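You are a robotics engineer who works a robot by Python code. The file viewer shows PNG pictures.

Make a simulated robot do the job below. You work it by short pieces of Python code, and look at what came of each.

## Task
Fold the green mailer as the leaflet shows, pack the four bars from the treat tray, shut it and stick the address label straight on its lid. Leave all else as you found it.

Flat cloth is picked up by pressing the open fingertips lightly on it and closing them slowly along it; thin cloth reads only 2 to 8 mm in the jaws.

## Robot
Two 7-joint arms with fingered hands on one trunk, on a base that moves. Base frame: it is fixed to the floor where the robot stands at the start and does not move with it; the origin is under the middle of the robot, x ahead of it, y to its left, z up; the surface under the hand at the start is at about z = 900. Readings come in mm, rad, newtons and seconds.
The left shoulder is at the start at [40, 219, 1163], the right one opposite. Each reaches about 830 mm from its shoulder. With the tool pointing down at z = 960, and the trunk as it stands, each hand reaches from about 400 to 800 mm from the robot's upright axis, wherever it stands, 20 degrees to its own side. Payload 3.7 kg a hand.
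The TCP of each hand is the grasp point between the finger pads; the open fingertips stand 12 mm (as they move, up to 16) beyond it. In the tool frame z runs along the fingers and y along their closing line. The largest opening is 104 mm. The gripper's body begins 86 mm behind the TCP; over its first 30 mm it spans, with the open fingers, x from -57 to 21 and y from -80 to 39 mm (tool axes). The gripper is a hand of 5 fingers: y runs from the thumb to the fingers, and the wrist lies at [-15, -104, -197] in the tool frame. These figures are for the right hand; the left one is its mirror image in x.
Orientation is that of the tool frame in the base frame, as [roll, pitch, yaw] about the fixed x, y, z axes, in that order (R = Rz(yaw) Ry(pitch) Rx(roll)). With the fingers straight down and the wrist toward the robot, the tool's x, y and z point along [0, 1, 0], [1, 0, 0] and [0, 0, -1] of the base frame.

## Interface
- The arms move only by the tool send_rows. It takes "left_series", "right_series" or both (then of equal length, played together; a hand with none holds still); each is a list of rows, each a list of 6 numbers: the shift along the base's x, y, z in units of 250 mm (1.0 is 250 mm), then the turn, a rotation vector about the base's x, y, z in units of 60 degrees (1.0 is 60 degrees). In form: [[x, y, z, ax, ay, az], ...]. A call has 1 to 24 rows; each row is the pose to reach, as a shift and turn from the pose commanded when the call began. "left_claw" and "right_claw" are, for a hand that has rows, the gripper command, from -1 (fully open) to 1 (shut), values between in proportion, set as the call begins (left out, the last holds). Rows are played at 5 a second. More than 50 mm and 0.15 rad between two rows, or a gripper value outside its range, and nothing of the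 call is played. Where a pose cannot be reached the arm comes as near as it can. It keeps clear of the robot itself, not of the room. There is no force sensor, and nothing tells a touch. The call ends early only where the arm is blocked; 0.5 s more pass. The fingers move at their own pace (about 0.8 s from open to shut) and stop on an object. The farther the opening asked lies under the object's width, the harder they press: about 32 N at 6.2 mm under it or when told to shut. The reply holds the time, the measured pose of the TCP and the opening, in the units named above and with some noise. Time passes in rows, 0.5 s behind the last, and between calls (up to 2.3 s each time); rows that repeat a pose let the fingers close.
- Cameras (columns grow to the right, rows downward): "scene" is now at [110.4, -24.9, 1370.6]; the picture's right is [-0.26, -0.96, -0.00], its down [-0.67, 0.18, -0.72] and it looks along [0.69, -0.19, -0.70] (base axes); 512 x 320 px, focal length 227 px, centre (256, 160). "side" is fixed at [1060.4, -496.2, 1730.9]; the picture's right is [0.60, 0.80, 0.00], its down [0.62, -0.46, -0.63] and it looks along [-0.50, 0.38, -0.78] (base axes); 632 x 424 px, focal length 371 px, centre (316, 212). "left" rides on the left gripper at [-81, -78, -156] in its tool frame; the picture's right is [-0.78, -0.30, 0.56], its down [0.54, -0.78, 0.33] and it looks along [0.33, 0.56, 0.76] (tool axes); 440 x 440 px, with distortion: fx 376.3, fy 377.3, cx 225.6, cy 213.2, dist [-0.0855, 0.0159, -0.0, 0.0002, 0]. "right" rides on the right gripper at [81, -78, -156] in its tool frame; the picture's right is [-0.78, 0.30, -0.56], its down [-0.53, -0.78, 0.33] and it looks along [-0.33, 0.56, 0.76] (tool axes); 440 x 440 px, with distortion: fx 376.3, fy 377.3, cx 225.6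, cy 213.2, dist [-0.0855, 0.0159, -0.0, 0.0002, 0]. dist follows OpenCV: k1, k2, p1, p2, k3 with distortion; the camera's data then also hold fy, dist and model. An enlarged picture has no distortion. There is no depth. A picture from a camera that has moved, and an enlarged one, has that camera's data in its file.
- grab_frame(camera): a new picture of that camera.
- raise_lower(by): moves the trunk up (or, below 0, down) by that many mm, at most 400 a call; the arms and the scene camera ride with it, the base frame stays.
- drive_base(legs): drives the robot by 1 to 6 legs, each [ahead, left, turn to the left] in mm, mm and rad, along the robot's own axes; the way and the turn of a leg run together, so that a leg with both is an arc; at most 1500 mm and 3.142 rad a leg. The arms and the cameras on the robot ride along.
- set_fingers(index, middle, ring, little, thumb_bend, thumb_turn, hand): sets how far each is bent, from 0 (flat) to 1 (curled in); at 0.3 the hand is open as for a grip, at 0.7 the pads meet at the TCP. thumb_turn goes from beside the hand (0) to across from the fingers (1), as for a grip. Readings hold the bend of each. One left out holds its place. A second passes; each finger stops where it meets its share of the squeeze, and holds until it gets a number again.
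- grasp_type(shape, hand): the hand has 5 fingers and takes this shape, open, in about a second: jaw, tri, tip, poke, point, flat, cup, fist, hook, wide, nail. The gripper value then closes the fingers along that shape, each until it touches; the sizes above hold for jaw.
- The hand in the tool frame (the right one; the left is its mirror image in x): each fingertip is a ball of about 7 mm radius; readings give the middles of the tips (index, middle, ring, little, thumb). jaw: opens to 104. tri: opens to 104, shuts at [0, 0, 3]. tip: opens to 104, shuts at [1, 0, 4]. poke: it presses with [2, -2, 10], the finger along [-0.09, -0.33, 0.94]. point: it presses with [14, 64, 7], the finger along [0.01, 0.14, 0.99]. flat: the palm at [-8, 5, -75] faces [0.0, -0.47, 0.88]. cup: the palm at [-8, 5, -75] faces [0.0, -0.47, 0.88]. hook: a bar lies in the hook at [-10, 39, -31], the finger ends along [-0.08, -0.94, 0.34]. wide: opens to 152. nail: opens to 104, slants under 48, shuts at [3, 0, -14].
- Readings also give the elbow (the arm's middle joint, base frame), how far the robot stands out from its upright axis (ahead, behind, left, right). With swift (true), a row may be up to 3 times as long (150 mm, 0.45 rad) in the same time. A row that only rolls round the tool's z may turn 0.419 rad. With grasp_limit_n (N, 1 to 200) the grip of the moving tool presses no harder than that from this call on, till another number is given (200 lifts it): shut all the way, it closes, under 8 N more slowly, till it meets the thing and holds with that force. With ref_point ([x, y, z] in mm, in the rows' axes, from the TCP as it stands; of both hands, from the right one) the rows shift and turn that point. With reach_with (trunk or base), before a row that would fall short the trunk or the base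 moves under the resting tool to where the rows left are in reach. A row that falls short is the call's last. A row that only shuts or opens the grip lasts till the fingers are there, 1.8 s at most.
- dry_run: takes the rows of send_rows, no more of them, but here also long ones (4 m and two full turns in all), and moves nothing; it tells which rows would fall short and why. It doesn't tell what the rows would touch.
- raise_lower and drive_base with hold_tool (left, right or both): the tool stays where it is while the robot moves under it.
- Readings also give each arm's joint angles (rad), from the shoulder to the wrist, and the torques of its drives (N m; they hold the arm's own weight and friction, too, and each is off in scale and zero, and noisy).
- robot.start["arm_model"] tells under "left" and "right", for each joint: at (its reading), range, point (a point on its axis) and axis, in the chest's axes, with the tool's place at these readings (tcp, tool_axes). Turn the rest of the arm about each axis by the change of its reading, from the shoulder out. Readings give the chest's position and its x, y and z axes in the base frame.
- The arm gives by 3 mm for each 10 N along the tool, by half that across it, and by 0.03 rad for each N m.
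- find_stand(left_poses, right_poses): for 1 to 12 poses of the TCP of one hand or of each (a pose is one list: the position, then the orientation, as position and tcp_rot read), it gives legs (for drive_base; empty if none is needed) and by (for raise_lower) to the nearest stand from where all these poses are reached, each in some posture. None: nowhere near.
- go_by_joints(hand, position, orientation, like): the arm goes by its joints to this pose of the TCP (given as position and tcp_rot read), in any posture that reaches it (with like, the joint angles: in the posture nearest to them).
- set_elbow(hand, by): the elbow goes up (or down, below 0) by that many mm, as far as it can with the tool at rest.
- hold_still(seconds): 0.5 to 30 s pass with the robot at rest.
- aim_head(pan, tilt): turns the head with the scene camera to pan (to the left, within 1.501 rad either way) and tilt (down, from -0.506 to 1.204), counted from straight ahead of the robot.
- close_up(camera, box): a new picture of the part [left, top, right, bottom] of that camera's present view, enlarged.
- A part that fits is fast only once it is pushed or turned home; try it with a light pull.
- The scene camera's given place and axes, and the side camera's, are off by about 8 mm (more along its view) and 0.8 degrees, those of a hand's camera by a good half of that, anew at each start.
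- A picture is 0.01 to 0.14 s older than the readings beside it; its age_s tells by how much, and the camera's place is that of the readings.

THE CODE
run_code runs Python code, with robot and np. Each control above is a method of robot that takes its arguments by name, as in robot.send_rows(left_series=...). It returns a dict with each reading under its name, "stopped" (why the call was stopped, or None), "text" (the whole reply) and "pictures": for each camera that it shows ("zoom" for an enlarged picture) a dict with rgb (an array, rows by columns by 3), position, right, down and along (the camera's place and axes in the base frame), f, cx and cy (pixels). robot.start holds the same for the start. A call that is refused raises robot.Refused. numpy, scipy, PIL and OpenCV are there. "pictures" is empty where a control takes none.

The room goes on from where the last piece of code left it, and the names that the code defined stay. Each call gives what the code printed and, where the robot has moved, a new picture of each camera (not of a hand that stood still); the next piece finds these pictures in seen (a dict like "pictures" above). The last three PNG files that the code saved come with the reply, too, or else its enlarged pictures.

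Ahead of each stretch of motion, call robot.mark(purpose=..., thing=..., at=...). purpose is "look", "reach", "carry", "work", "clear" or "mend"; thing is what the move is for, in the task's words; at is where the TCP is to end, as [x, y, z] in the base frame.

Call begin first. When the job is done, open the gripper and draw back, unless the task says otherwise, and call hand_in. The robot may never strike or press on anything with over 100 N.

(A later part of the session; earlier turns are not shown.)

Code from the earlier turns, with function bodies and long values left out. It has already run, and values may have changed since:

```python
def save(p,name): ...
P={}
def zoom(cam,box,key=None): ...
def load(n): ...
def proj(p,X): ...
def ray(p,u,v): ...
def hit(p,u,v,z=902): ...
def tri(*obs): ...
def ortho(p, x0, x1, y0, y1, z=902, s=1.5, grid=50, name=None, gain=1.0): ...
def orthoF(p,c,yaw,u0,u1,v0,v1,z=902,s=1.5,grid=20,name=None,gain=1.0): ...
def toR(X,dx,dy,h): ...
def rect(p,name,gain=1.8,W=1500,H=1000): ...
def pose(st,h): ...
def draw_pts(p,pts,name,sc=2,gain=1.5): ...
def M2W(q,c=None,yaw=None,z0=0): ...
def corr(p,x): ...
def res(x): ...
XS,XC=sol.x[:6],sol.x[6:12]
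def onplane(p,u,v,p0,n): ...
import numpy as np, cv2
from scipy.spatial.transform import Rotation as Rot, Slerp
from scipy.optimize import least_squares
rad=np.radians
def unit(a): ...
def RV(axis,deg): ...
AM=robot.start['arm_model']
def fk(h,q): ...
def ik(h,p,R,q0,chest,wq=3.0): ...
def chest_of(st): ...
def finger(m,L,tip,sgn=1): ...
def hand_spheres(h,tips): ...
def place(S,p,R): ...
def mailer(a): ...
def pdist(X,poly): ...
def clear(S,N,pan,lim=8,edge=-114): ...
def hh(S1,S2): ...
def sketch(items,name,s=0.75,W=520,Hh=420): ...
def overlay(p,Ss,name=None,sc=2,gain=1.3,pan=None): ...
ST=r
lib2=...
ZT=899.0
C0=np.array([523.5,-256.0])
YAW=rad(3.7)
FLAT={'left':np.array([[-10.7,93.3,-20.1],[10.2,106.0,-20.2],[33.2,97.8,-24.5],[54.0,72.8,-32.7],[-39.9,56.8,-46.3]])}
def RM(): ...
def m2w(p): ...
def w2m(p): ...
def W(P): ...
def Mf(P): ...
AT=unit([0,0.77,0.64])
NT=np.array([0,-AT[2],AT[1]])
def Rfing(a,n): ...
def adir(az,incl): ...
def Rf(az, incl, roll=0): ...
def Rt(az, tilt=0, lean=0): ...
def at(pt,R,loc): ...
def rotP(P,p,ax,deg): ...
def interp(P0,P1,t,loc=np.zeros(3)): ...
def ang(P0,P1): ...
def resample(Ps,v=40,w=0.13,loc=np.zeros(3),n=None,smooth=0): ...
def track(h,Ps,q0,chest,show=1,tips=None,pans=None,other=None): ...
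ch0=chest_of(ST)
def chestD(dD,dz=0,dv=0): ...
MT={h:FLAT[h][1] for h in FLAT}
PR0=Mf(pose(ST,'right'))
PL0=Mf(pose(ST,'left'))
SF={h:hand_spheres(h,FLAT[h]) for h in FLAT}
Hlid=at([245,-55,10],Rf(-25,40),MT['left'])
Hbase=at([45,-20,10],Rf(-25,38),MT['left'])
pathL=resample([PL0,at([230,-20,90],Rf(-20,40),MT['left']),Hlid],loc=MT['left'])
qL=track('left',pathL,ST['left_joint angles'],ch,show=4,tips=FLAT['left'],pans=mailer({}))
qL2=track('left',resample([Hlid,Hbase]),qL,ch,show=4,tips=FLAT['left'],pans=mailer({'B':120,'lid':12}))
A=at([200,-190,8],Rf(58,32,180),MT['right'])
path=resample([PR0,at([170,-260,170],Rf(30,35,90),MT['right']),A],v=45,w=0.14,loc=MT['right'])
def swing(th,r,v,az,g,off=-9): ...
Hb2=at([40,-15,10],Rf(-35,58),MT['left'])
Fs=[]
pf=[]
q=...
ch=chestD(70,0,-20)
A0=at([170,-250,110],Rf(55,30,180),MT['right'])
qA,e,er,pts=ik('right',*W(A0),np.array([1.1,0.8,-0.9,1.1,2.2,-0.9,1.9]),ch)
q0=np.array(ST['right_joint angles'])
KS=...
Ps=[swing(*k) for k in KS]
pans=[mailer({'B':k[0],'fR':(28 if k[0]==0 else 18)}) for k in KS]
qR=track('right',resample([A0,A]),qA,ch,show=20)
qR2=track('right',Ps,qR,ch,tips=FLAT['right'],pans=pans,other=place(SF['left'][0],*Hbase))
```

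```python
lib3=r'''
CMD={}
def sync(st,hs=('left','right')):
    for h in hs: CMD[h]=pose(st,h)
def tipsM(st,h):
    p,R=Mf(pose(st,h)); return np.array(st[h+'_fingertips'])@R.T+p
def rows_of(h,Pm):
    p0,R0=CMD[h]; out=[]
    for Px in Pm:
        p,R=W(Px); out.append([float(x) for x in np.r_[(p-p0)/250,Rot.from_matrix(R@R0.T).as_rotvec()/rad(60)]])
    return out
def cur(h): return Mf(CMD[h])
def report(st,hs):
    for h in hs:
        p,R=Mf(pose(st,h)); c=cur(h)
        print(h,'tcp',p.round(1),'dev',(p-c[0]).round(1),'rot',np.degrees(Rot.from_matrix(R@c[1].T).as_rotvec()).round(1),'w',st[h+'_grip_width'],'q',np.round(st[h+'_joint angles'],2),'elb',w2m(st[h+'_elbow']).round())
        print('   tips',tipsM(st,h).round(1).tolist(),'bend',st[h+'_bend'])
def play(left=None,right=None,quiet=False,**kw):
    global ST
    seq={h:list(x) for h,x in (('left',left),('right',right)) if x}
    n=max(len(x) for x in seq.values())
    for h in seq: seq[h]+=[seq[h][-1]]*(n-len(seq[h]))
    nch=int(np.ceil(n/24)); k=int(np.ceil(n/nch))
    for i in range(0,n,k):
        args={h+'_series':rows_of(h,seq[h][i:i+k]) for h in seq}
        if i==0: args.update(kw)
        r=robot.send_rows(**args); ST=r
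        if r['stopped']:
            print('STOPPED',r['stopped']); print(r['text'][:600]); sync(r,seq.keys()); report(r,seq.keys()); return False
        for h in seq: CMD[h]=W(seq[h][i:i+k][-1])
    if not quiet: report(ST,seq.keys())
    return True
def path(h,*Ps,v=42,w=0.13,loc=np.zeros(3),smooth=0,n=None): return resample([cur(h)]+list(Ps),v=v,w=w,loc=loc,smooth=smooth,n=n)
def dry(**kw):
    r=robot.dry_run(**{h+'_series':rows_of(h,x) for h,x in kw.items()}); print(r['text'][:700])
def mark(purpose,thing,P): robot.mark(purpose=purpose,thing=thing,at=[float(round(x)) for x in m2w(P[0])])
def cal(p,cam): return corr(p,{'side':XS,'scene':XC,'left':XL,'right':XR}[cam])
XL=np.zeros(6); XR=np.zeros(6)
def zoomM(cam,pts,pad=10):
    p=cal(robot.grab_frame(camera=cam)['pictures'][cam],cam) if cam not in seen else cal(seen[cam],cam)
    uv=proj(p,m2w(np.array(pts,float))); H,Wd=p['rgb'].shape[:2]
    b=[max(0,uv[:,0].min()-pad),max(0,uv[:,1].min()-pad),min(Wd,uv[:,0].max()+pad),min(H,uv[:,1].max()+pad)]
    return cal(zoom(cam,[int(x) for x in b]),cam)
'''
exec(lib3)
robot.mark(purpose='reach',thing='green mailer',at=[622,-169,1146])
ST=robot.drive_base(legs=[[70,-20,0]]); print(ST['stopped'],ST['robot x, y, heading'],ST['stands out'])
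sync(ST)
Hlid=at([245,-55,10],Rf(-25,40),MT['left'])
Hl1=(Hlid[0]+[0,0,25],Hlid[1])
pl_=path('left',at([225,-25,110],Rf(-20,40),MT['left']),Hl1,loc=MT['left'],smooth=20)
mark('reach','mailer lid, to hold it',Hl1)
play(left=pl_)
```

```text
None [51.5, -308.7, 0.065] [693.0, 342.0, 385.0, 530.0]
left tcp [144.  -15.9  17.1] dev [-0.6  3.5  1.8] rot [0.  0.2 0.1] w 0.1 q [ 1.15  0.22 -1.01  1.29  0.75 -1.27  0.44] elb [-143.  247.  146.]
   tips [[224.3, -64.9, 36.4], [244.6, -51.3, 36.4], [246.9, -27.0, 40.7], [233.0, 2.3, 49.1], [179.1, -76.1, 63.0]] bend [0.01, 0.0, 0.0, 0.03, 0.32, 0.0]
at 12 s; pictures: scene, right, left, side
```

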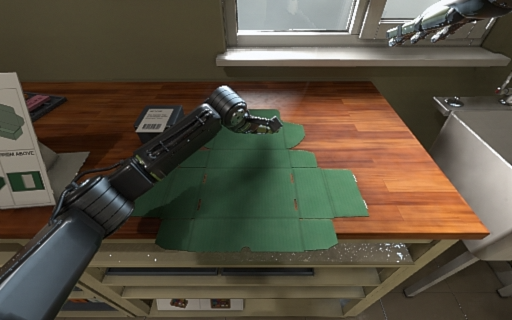

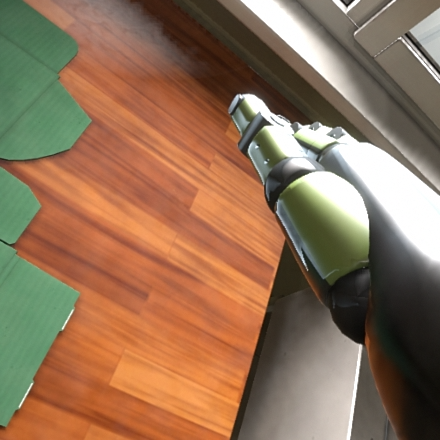

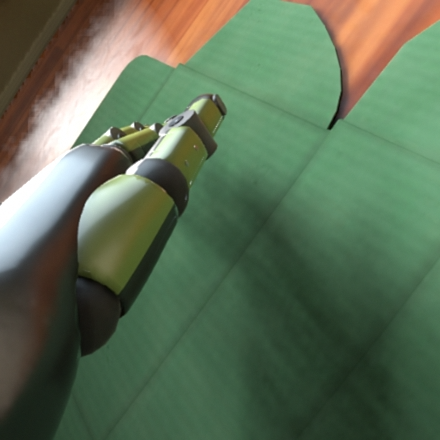

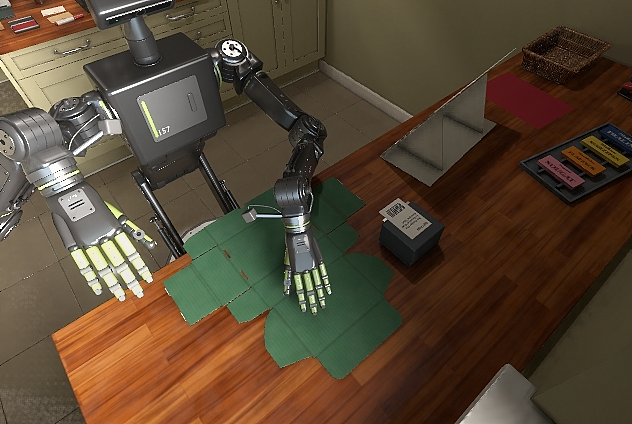

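```python
sync(ST,['left'])
a=zoom('left',[290,20,370,100],'edge1')
b=zoom('left',[300,90,380,170],'edge2')
P['l_hov']=seen['left']
Hl2=(Hlid[0]+[0,0,-5],Hlid[1])
mark('work','mailer lid, hold it down',Hl2)
play(left=path('left',Hl2,v=10))
A0=at([175,-235,70],Rf(58,30,180),MT['right'])
qA,e,er,pts=ik('right',*W(A0),qA,chest_of(ST)); print(qA.round(2),e)
mark('reach','mailer lid flap',A0)
try:
    p,R=W(A0)
    ST=robot.go_by_joints(hand='right',position=[float(x) for x in p],orientation=[float(x) for x in Rot.from_matrix(R).as_euler('xyz')],like=[float(x) for x in qA])
    print(ST['stopped']); CMD['right']=W(A0); report(ST,['right','left'])
except robot.Refused as ex: print('refused',ex)
```

```text
left tcp [144.1 -21.2 -10.8] dev [-0.4 -1.8  3.9] rot [-0.1 -0.7  0.2] w 0.1 q [ 1.1   0.21 -1.03  1.26  0.71 -1.2   0.44] elb [-147.  243.  130.]
   tips [[225.2, -71.0, 10.3], [245.6, -57.1, 10.9], [246.6, -32.2, 14.5], [232.6, -2.8, 22.6], [178.5, -81.3, 35.8]] bend [0.01, 0.0, 0.0, 0.03, 0.32, 0.0]
[ 1.03  0.89 -0.84  1.26  2.21 -0.91  2.03] 0.0008833364736631737
None
right tcp [ 173.9 -255.7  176.5] dev [-0.4 -0.2  0.1] rot [-0.  -0.1 -0.2] w 0.0 q [ 1.11  0.94 -0.99  1.28  2.33 -0.84  2.  ] elb [-246. -487.  182.]
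   tips [[190.9, -251.0, 82.4], [175.7, -235.7, 71.1], [152.0, -228.4, 76.6], [125.0, -231.2, 96.5], [194.7, -296.8, 106.7]] bend [0.01, 0.0, 0.0, 0.03, 0.32, 0.0]
left tcp [144.2 -21.2 -10.7] dev [-0.3 -1.7  4. ] rot [-0.4 -1.   0.1] w 0.1 q [ 1.09  0.21 -1.03  1.28  0.7  -1.2   0.45] elb [-149.  248.  126.]
   tips [[227.8, -73.9, 17.2], [244.3, -56.5, 10.7], [246.6, -32.1, 15.3], [232.8, -1.3, 23.3], [178.3, -81.0, 36.4]] bend [0.0, 0.0, 0.0, 0.02, 0.32, 0.0]
at 20 s; pictures: scene, right, left, side, 038_zoom.png, 039_zoom.png
```

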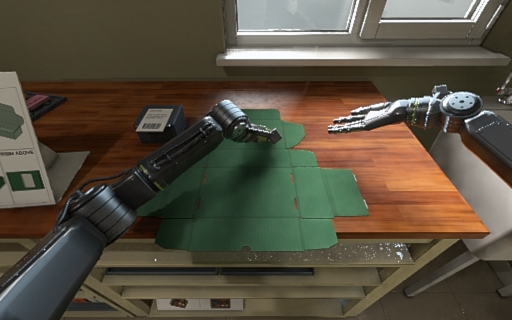

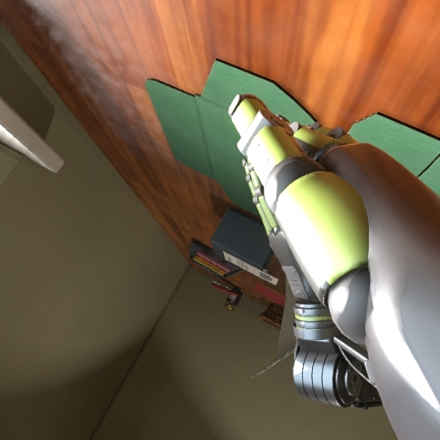

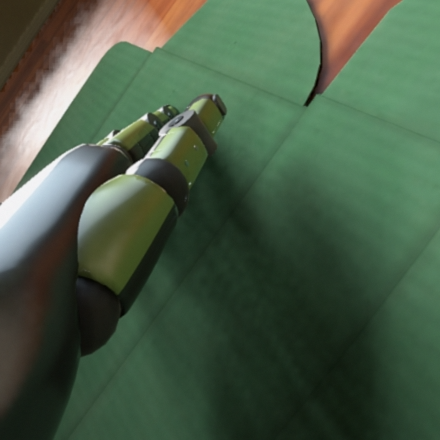

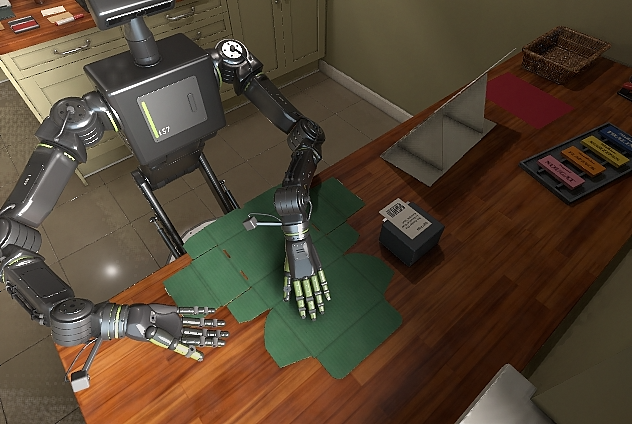

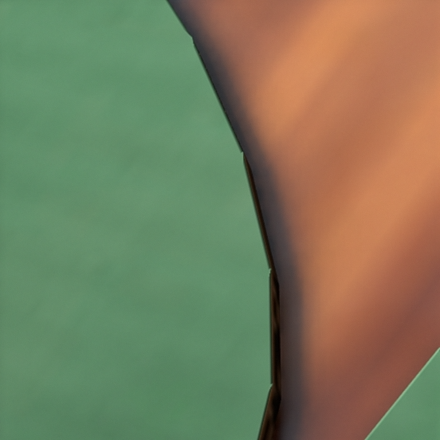

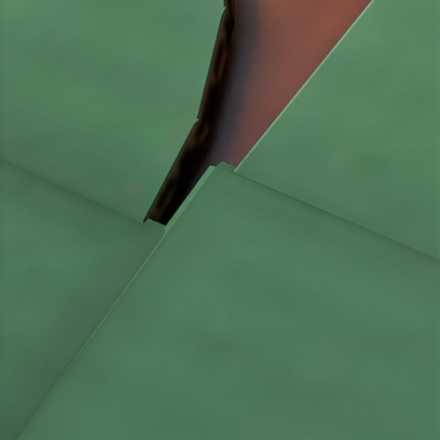

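```python
ZT=900.0
a=zoom('right',[200,45,280,125],'e3'); b=zoom('right',[270,80,380,160],'e4')
pan=[m2w(x+[0,0,1.5]) for x in mailer({}).values()]
c=zoomM('side',[[140,-260,0],[320,-260,0],[320,-20,0],[140,-20,0]]); overlay(c,[],'o1.png',pan=pan,gain=1.1)
overlay(P['e3'],[],'o2.png',pan=pan,gain=1.3); overlay(P['e4'],[],'o3.png',gain=1.8);
```

```text
at 20 s; pictures: o1.png, o2.png, o3.png
```

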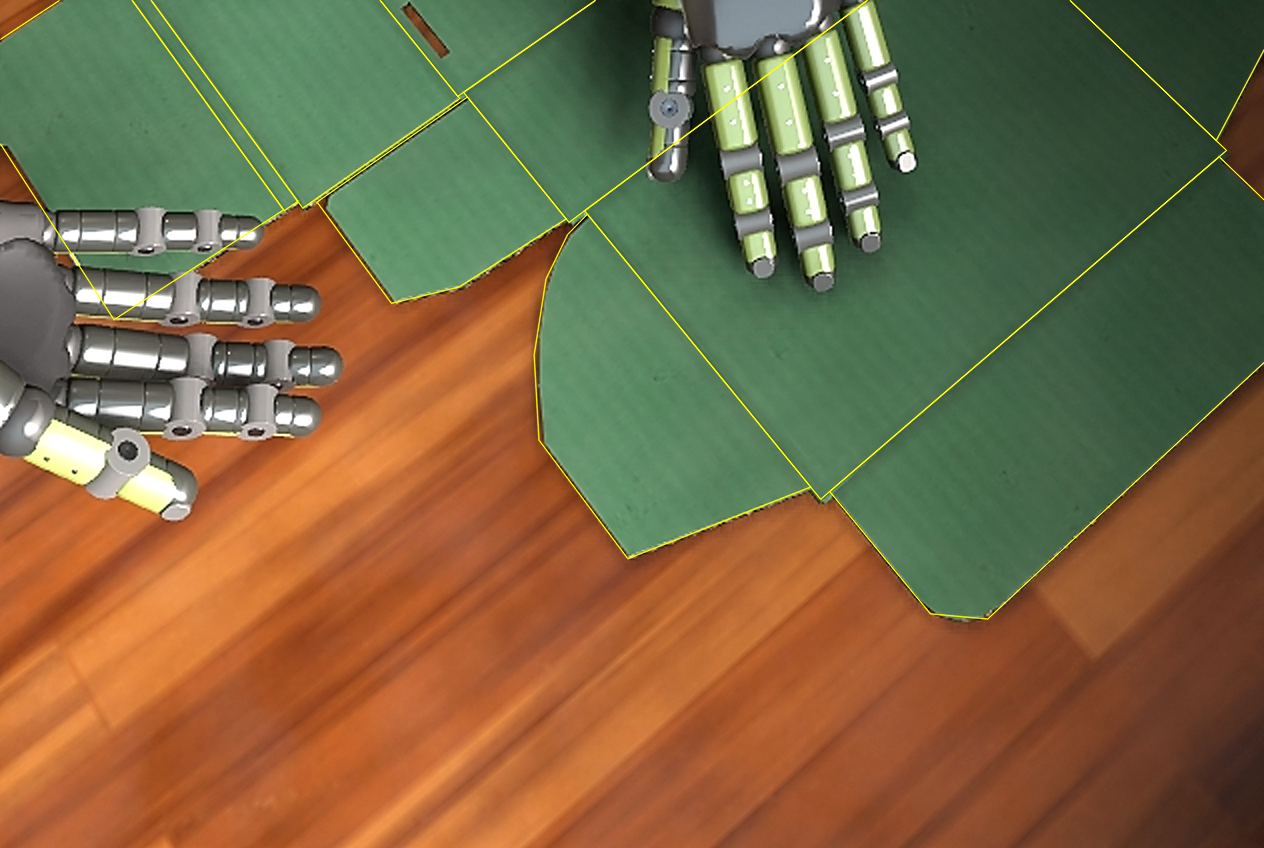

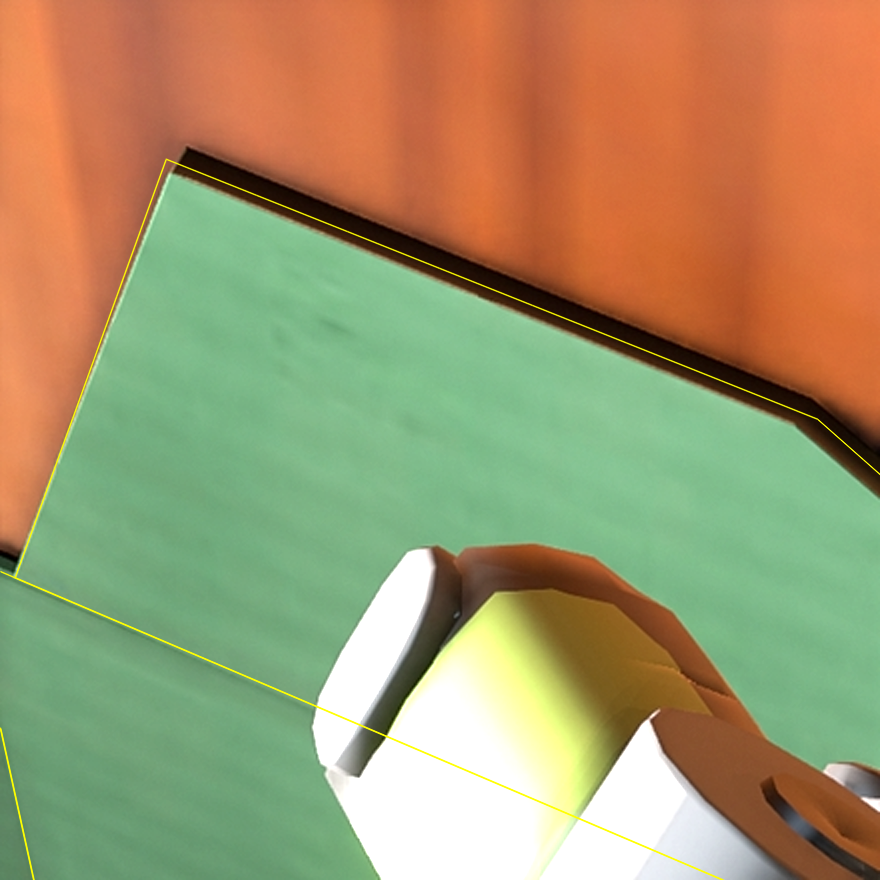

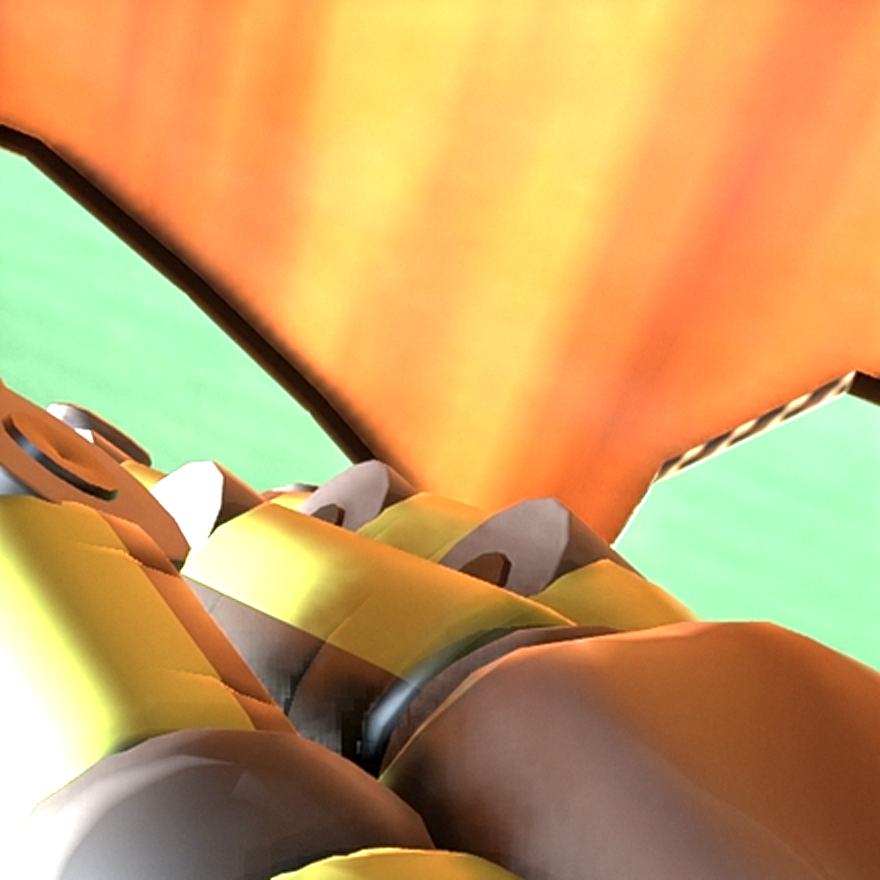

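```python
def flatTip(h,i=1): return np.array(ST[h+'_fingertips'][i])
Rs=Rf(60,32,180); d=adir(66,0)
c0=np.array([208,-178.2,0.])
S1=at(c0-d*14+[0,0,12],Rs,MT['right']); S2=at(c0-d*9+[0,0,6.0],Rs,MT['right']); S3=at(c0+d*6+[0,0,6.0],Rs,MT['right'])
mark('reach','mailer lid flap',S2)
play(right=path('right',S1,v=30,loc=MT['right'])+resample([S1,S2],v=4))
mark('work','mailer lid flap, get under it',S3)
play(right=path('right',S3,v=3))
report(ST,['left'])
def shot(cam,pts,name,ang_=None,pad=10,gain=1.2,hands=False):
    seen[cam]=robot.grab_frame(camera=cam)['pictures'][cam]
    c=zoomM(cam,pts,pad)
    Ss=[place(hand_spheres(h,ST[h+'_fingertips'])[0],*pose(ST,h)) for h in ('left','right')] if hands else []
    overlay(c,Ss,name,pan=None if ang_ is None else [m2w(x) for x in mailer(ang_).values()],gain=gain); return c
shot('scene',[[150,-240,0],[290,-240,40],[290,-110,0],[150,-110,0]],'o1.png',pad=4)
shot('side',[[150,-240,0],[290,-240,40],[290,-110,0],[150,-110,0]],'o2.png',{},pad=4)
shot('right',[[190,-182,0],[290,-182,0],[290,-112,0],[190,-150,0]],'o3.png');
```

```text
right tcp [ 207.  -203.1  113.7] dev [0.9 0.6 0.7] rot [-0.   0.1  0.1] w 0.0 q [ 1.09  0.73 -1.02  1.08  2.27 -0.86  1.9 ] elb [-206. -440.  154.]
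   tips [[221.9, -200.7, 19.1], [205.8, -186.3, 7.7], [182.0, -179.8, 13.5], [155.5, -183.1, 34.2], [228.0, -245.5, 44.7]] bend [0.01, 0.0, 0.0, 0.03, 0.32, 0.0]
right tcp [ 212.5 -190.   114. ] dev [ 0.2 -0.   1. ] rot [-0.3  0.3  0.2] w 0.0 q [ 1.11  0.7  -1.03  1.06  2.25 -0.84  1.92] elb [-199. -433.  158.]
   tips [[227.1, -188.0, 19.4], [210.3, -172.4, 7.1], [187.1, -167.3, 13.8], [160.7, -170.6, 34.5], [233.4, -232.7, 45.2]] bend [0.01, 0.0, 0.0, 0.03, 0.32, 0.0]
left tcp [144.2 -21.4 -11.7] dev [-0.3 -1.9  4. ] rot [-0.4 -1.   0.1] w 0.1 q [ 1.1   0.21 -1.03  1.28  0.7  -1.2   0.45] elb [-149.  248.  125.]
   tips [[227.8, -74.1, 16.2], [244.6, -55.7, 9.1], [246.6, -32.3, 14.3], [233.2, -2.7, 22.4], [178.3, -81.2, 35.4]] bend [0.0, 0.0, 0.0, 0.02, 0.32, 0.0]
at 23 s; pictures: scene, right, side, o1.png, o2.png, o3.png
```

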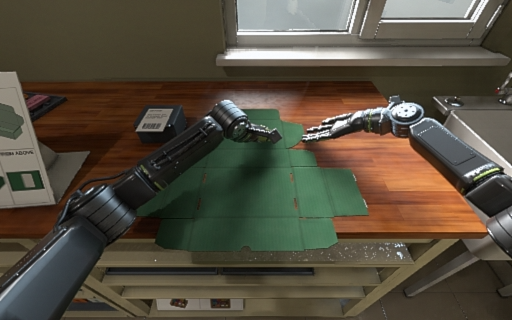

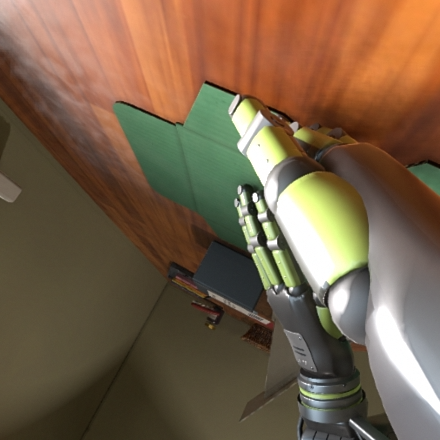

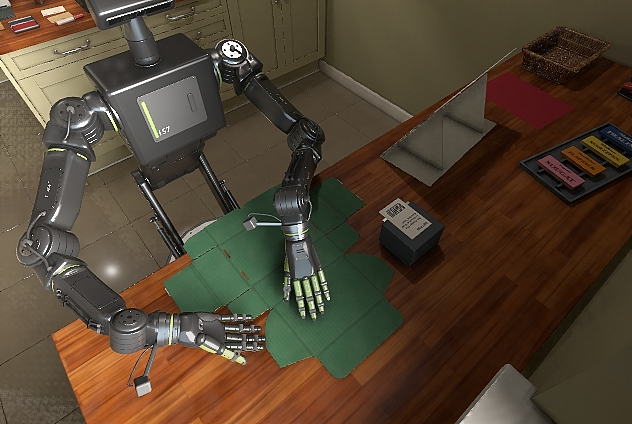

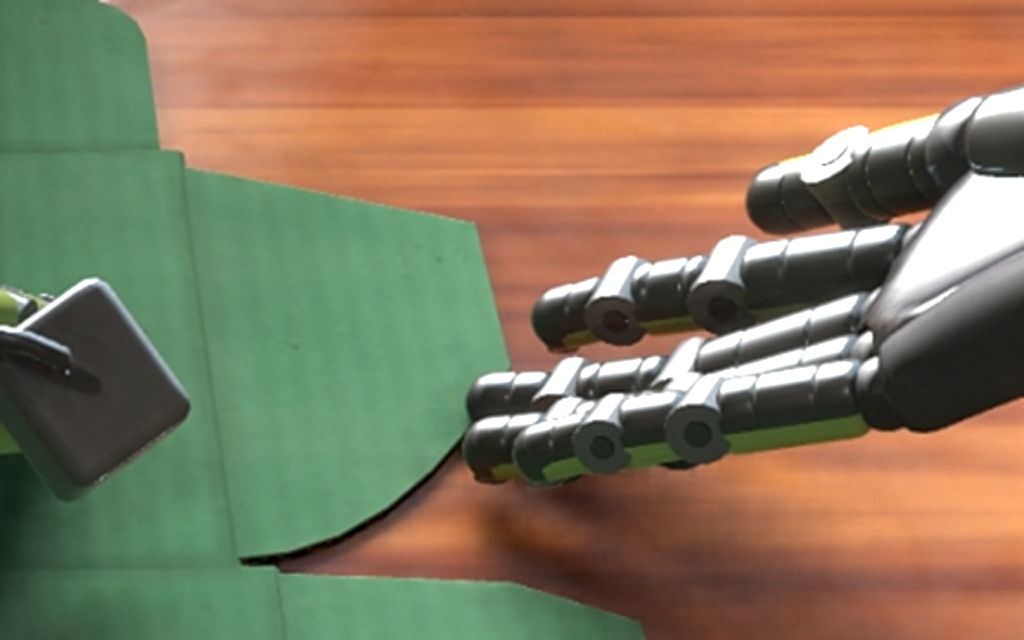

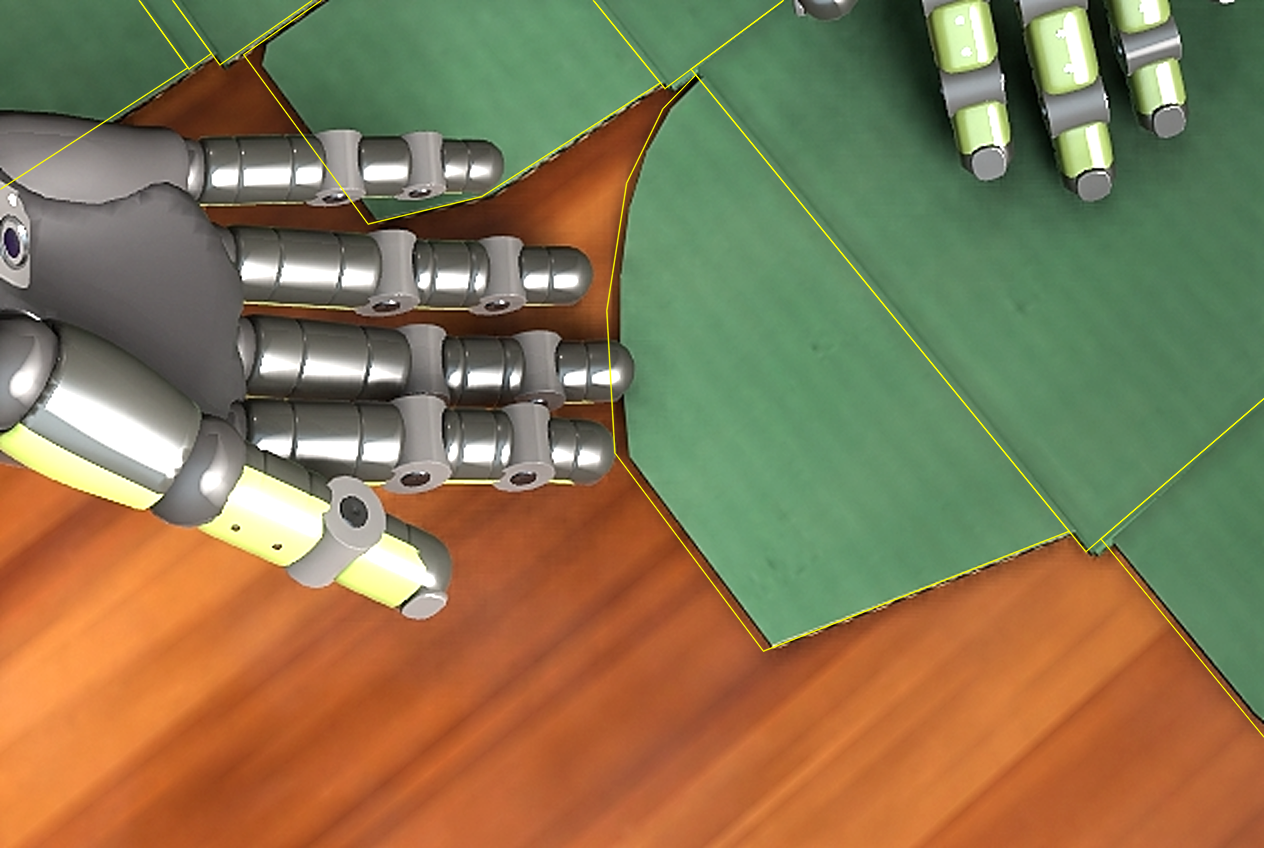

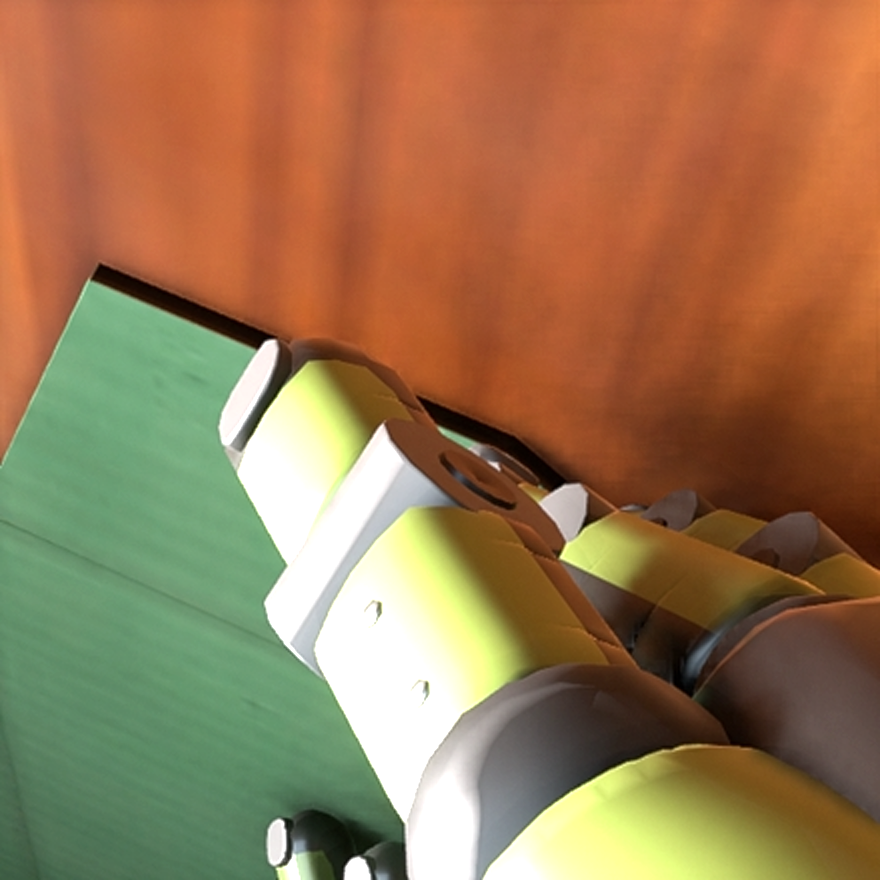

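```python
S4=at(c0+d*8+[0,0,12],Rf(60,25,180),MT['right']); S5=at(c0+d*11+[0,0,21],Rf(60,16,180),MT['right'])
mark('work','mailer lid flap, lift its edge',S5)
play(right=path('right',S4,S5,v=3,w=0.04,loc=MT['right']))
report(ST,['left'])
shot('scene',[[150,-240,0],[290,-240,40],[290,-110,0],[150,-110,0]],'o1.png',pad=4)
shot('side',[[150,-240,0],[290,-240,40],[290,-110,0],[150,-110,0]],'o2.png',{},pad=4)
shot('right',[[190,-182,0],[290,-182,0],[290,-112,0],[190,-150,0]],'o3.png');
```

```text
right tcp [ 199.2 -209.5  119.7] dev [-0.6  1.  -0.3] rot [-0.1 -0.2 -0.1] w 0.0 q [ 0.9   0.65 -0.77  1.02  2.47 -0.89  1.6 ] elb [-218. -422.  109.]
   tips [[228.1, -184.1, 30.7], [212.1, -166.3, 21.4], [188.3, -162.5, 25.5], [159.2, -170.0, 40.1], [230.4, -234.6, 46.3]] bend [0.01, 0.01, 0.0, 0.02, 0.32, 0.0]
left tcp [144.9 -19.7 -12.7] dev [ 0.4 -0.3  3. ] rot [-0.4 -1.   0.4] w 0.1 q [ 1.09  0.21 -1.03  1.28  0.7  -1.2   0.45] elb [-149.  248.  125.]
   tips [[228.8, -72.1, 15.1], [245.7, -55.1, 9.3], [247.4, -30.1, 13.2], [233.8, -0.6, 21.3], [179.4, -79.4, 34.3]] bend [0.0, 0.0, 0.0, 0.02, 0.32, 0.0]
at 25 s; pictures: scene, right, side, o1.png, o2.png, o3.png
```

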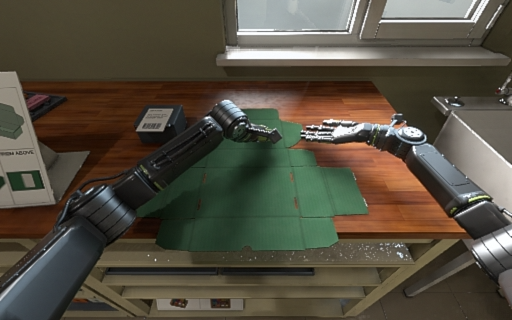

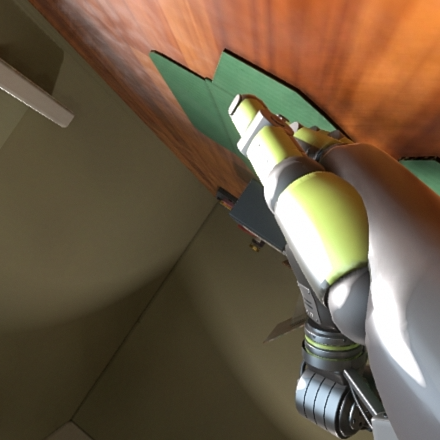

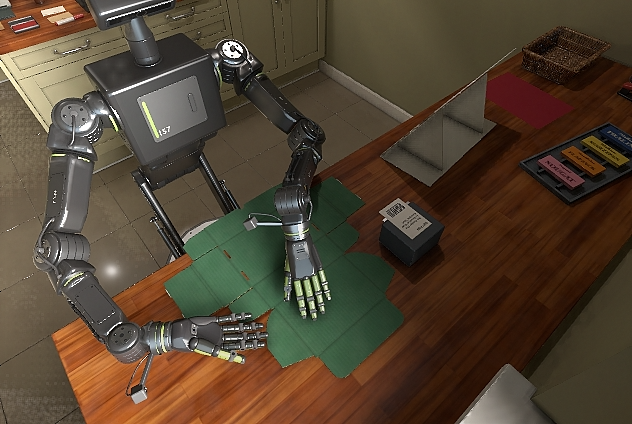

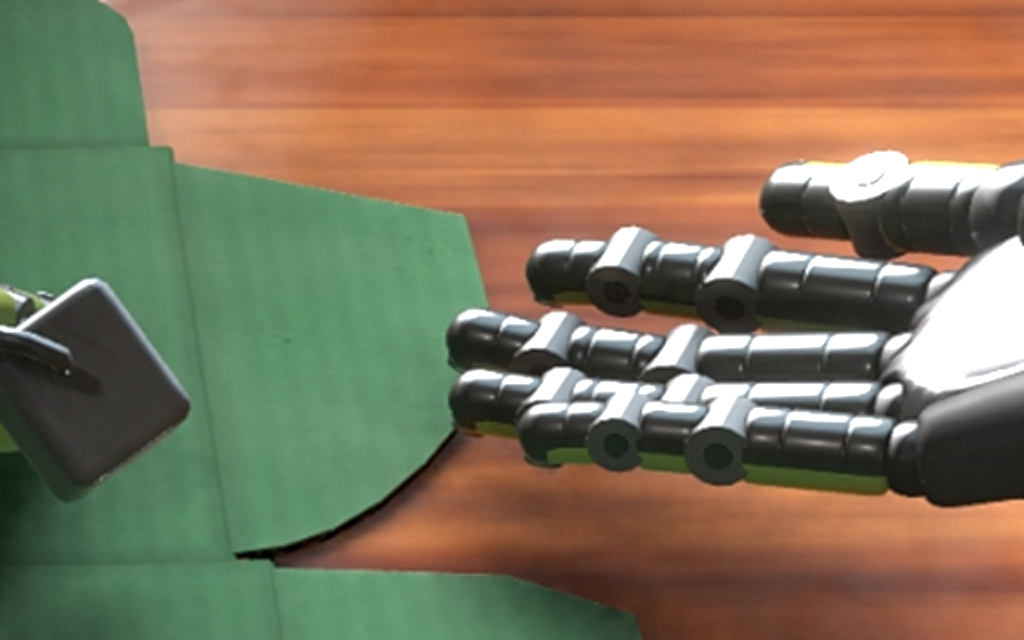

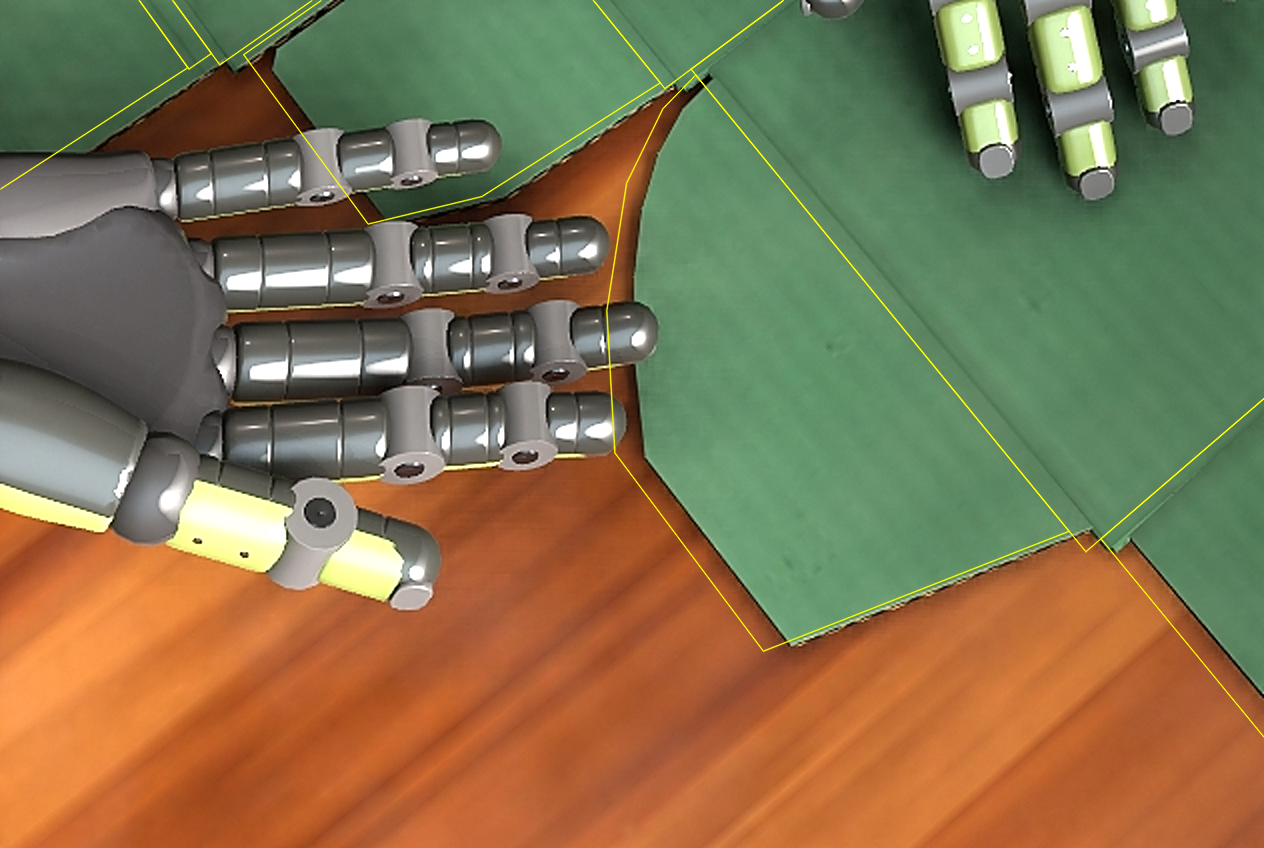

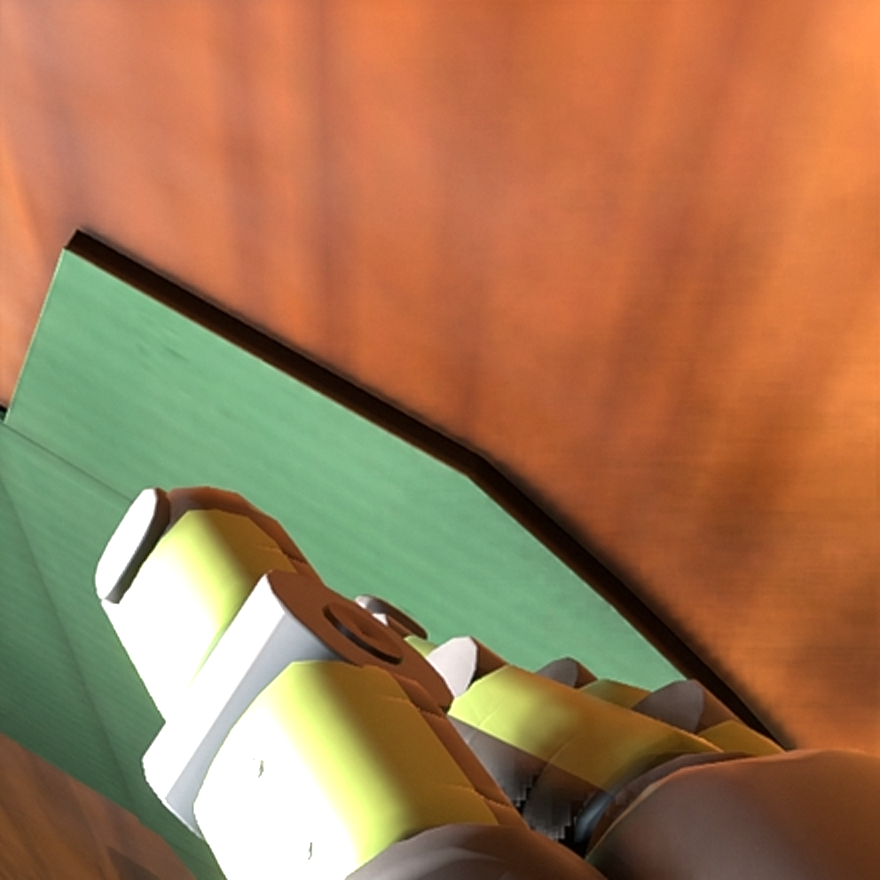

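```python
lib4=r'''
from scipy.optimize import minimize
def green(p):
    a=cv2.GaussianBlur(np.asarray(p['rgb']).astype(np.float32),(0,0),0.7); r,g,b=a[...,0],a[...,1],a[...,2]
    return ((g>r*1.12+1)&(g>b*1.05)&(b>r*0.72)).astype(np.float32)
def occl(p,st):
    H,Wd=p['rgb'].shape[:2]; m=np.zeros((H,Wd),np.uint8)
    for h in ('left','right'):
        Pw=pose(st,h); S=place(hand_spheres(h,st[h+'_fingertips'])[0],*Pw)
        wr=Pw[0]+Pw[1]@[15 if h=='left' else -15,-104,-197]; el=np.array(st[h+'_elbow']); cp,cR=chest_of(st); sh=cp+cR@[37,220 if h=='left' else -220,0]
        S=np.vstack([S,np.c_[np.linspace(wr,el,8),np.full(8,55)],np.c_[np.linspace(el,sh,8),np.full(8,60)]])
        for x in S:
            dz=(x[:3]-p['position'])@p['along']
            if dz>30:
                q=proj(p,x[:3]); 
                if abs(q).max()<5000: cv2.circle(m,(int(q[0]),int(q[1])),int((x[3]+4)*p['f']/dz),1,-1)
    return m
def sil(p,polys,ss=1):
    H,Wd=p['rgb'].shape[:2]; m=np.zeros((H,Wd),np.uint8)
    for poly in polys: cv2.fillPoly(m,[np.round((proj(p,poly)-0.5)*64).astype(np.int32)],255,cv2.LINE_AA,6)
    return m.astype(np.float32)/255
def body(ang_,x):
    R=Rot.from_euler('z',rad(x[2])).as_matrix()
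    return [m2w(q@R.T+[x[0],x[1],0]) for q in mailer(ang_).values()]
def fit(views,ang_,free=(),posefree=True,st=None,apply=False):
    global C0,YAW
    st=st or ST; ang_=dict(ang_)
    G=[green(p) for p in views]; O=[1-occl(p,st).astype(np.float32) for p in views]
    x=np.r_[0,0,0,[ang_.get(k,0) for k in free]].astype(float)
    idx=list(range(0 if posefree else 3,len(x)))
    for sg in (5,1.5):
        Gb=[cv2.GaussianBlur(g,(0,0),sg)[::2,::2] for g in G]
        def f(y):
            z=x.copy(); z[idx]=y; a=dict(ang_); a.update(zip(free,z[3:])); polys=body(a,z)
            return np.concatenate([((cv2.GaussianBlur(sil(p,polys),(0,0),sg)[::2,::2]-g)*o[::2,::2]).ravel() for p,g,o in zip(views,Gb,O)]+[(z[3:]-[ang_.get(k,0) for k in free])*0.02])
        def J(y):
            return np.array([(f(y+e*d_)-f(y-e*d_))/(2*d_) for e,d_ in zip(np.eye(len(y)),[0.3 if i==2 else 1.0 for i in idx])]).T
        s=least_squares(f,x[idx],jac=J,max_nfev=10,loss='soft_l1',f_scale=0.3); x[idx]=s.x
    ang_.update(zip(free,x[3:].round(1)))
    print('shift',x[:3].round(2),{k:float(ang_[k]) for k in free})
    if apply:
        C0=m2w([x[0],x[1],0])[:2]; YAW=YAW+rad(x[2]); print('C0',C0.round(1),'yaw',np.degrees(YAW).round(2))
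    return ang_
def views(pts,cams=('scene','side'),pad=6):
    out=[]
    for cam in cams:
        seen[cam]=robot.grab_frame(camera=cam)['pictures'][cam]; out.append(zoomM(cam,pts,pad))
    return out
def show(vs,ang_=None,gain=1.3,hands=False):
    for i,c in enumerate(vs):
        Ss=[place(hand_spheres(h,ST[h+'_fingertips'])[0],*pose(ST,h)) for h in ('left','right')] if hands else []
        overlay(c,Ss,'o%d.png'%(i+1),pan=None if ang_ is None else [m2w(x) for x in mailer(ang_).values()],gain=gain)
ALL=[[-160,-290,0],[-160,290,0],[385,-180,0],[385,180,0]]
'''
exec(lib4)
TAB0=(C0.copy(),YAW)   # frame in which the counter edge is u=-114
vs=views(ALL); fit(vs[1:],{}); fit(vs[:1],{}); fit(vs,{},apply=True); show(vs,{})
def edge_u(v=0):
    Rr=Rot.from_euler('z',TAB0[1]).as_matrix(); a=w2m(Rr@[-114,0,0]+np.r_[TAB0[0],900]); b=w2m(Rr@[-114,100,0]+np.r_[TAB0[0],900])
    return a[0]+(v-a[1])*(b[0]-a[0])/(b[1]-a[1])
print(edge_u(-100))
IT={h:FLAT[h][0] for h in FLAT}
RL=Rf(-52,-4,-22)
L1=at([150,-40,75],Rf(-30,35),IT['left']); L2=at([-150,-70,90],Rf(-52,10,-15),IT['left']); L3=at([-195,-80,20],RL,IT['left']); L4=at([-190,-85,-22],RL,IT['left']); L5=at([-138,-100,-20],RL,IT['left'])
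L6=(L5[0]+[3,0,80],L5[1])
pl_=path('left',(cur('left')[0]+[0,0,25],cur('left')[1]),L1,L2,L3,L4,L5,loc=IT['left'],smooth=10)
track('left',pl_,ST['left_joint angles'],chest_of(ST),show=3,tips=FLAT['left'],pans=mailer({}))
print(len(pl_)); dry(left=pl_[:24])
```

```text
shift [0.42 2.   0.74] {}
shift [0.41 2.74 0.88] {}
shift [0.33 2.03 0.78] {}
C0 [ 523.7 -254. ] yaw 4.48
-115.69928056236243
0 e0/0.00 [ 1.1  0.3 -1.   1.4  0.7 -1.3  0.5] m0.66(j2) elb [-145.  261.  137.] wr [ 40.  46. 213.] []
3 e0/0.00 [ 0.9  0.6 -1.   2.   0.8 -1.3  0.6] m0.53(j4) elb [-197.  351.  110.] wr [-78. 106. 219.] []
6 e0/0.00 [ 0.6  0.7 -0.9  2.4  0.6 -1.1  0.8] m0.10(j4) elb [-273.  400.   73.] wr [-198.  137.  178.] []
7 e8/0.03 [ 0.5  0.8 -0.9  2.5  0.5 -1.   0.7] m0.04(j4) elb [-307.  407.   56.] wr [-223.  146.  159.] []
8 e23/0.09 [ 0.3  0.8 -0.9  2.5  0.5 -0.7  0.6] m0.04(j4) elb [-346.  420.   49.] wr [-238.  158.  127.] []
9 e17/0.07 [ 0.   0.8 -0.8  2.5  0.3 -0.5  0.5] m0.04(j4) elb [-413.  417.   32.] wr [-283.  158.   80.] []
12 e0/0.00 [-0.2  0.6 -0.9  2.1  0.1 -0.1  0.5] m0.38(j4) elb [-479.  379.    5.] wr [-319.  137.  -40.] []
13 e0/0.00 [-0.1  0.6 -0.9  2.1  0.2 -0.1  0.5] m0.44(j4) elb [-440.  369.   -6.] wr [-279.  125.  -39.] ['table:litT -56']
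14
left hand would fall short: row 8, 9, 10, 11 (row 8: joint 4 at its end (1 is at the shoulder); short by 6.0 mm and 0.017 rad; another posture of the arm reaches the last pose; with reach_with the robot looks for a place from which the rows are in reach)
left fingertips at the last pose, as now bent (base frame): [[393.0, -364.0, 888.0], [415.0, -358.0, 881.0], [425.0, -338.0, 870.0], [421.0, -310.0, 851.0], [341.0, -351.0, 886.0]]
at 25 s; pictures: scene, side, o1.png, o2.png
```

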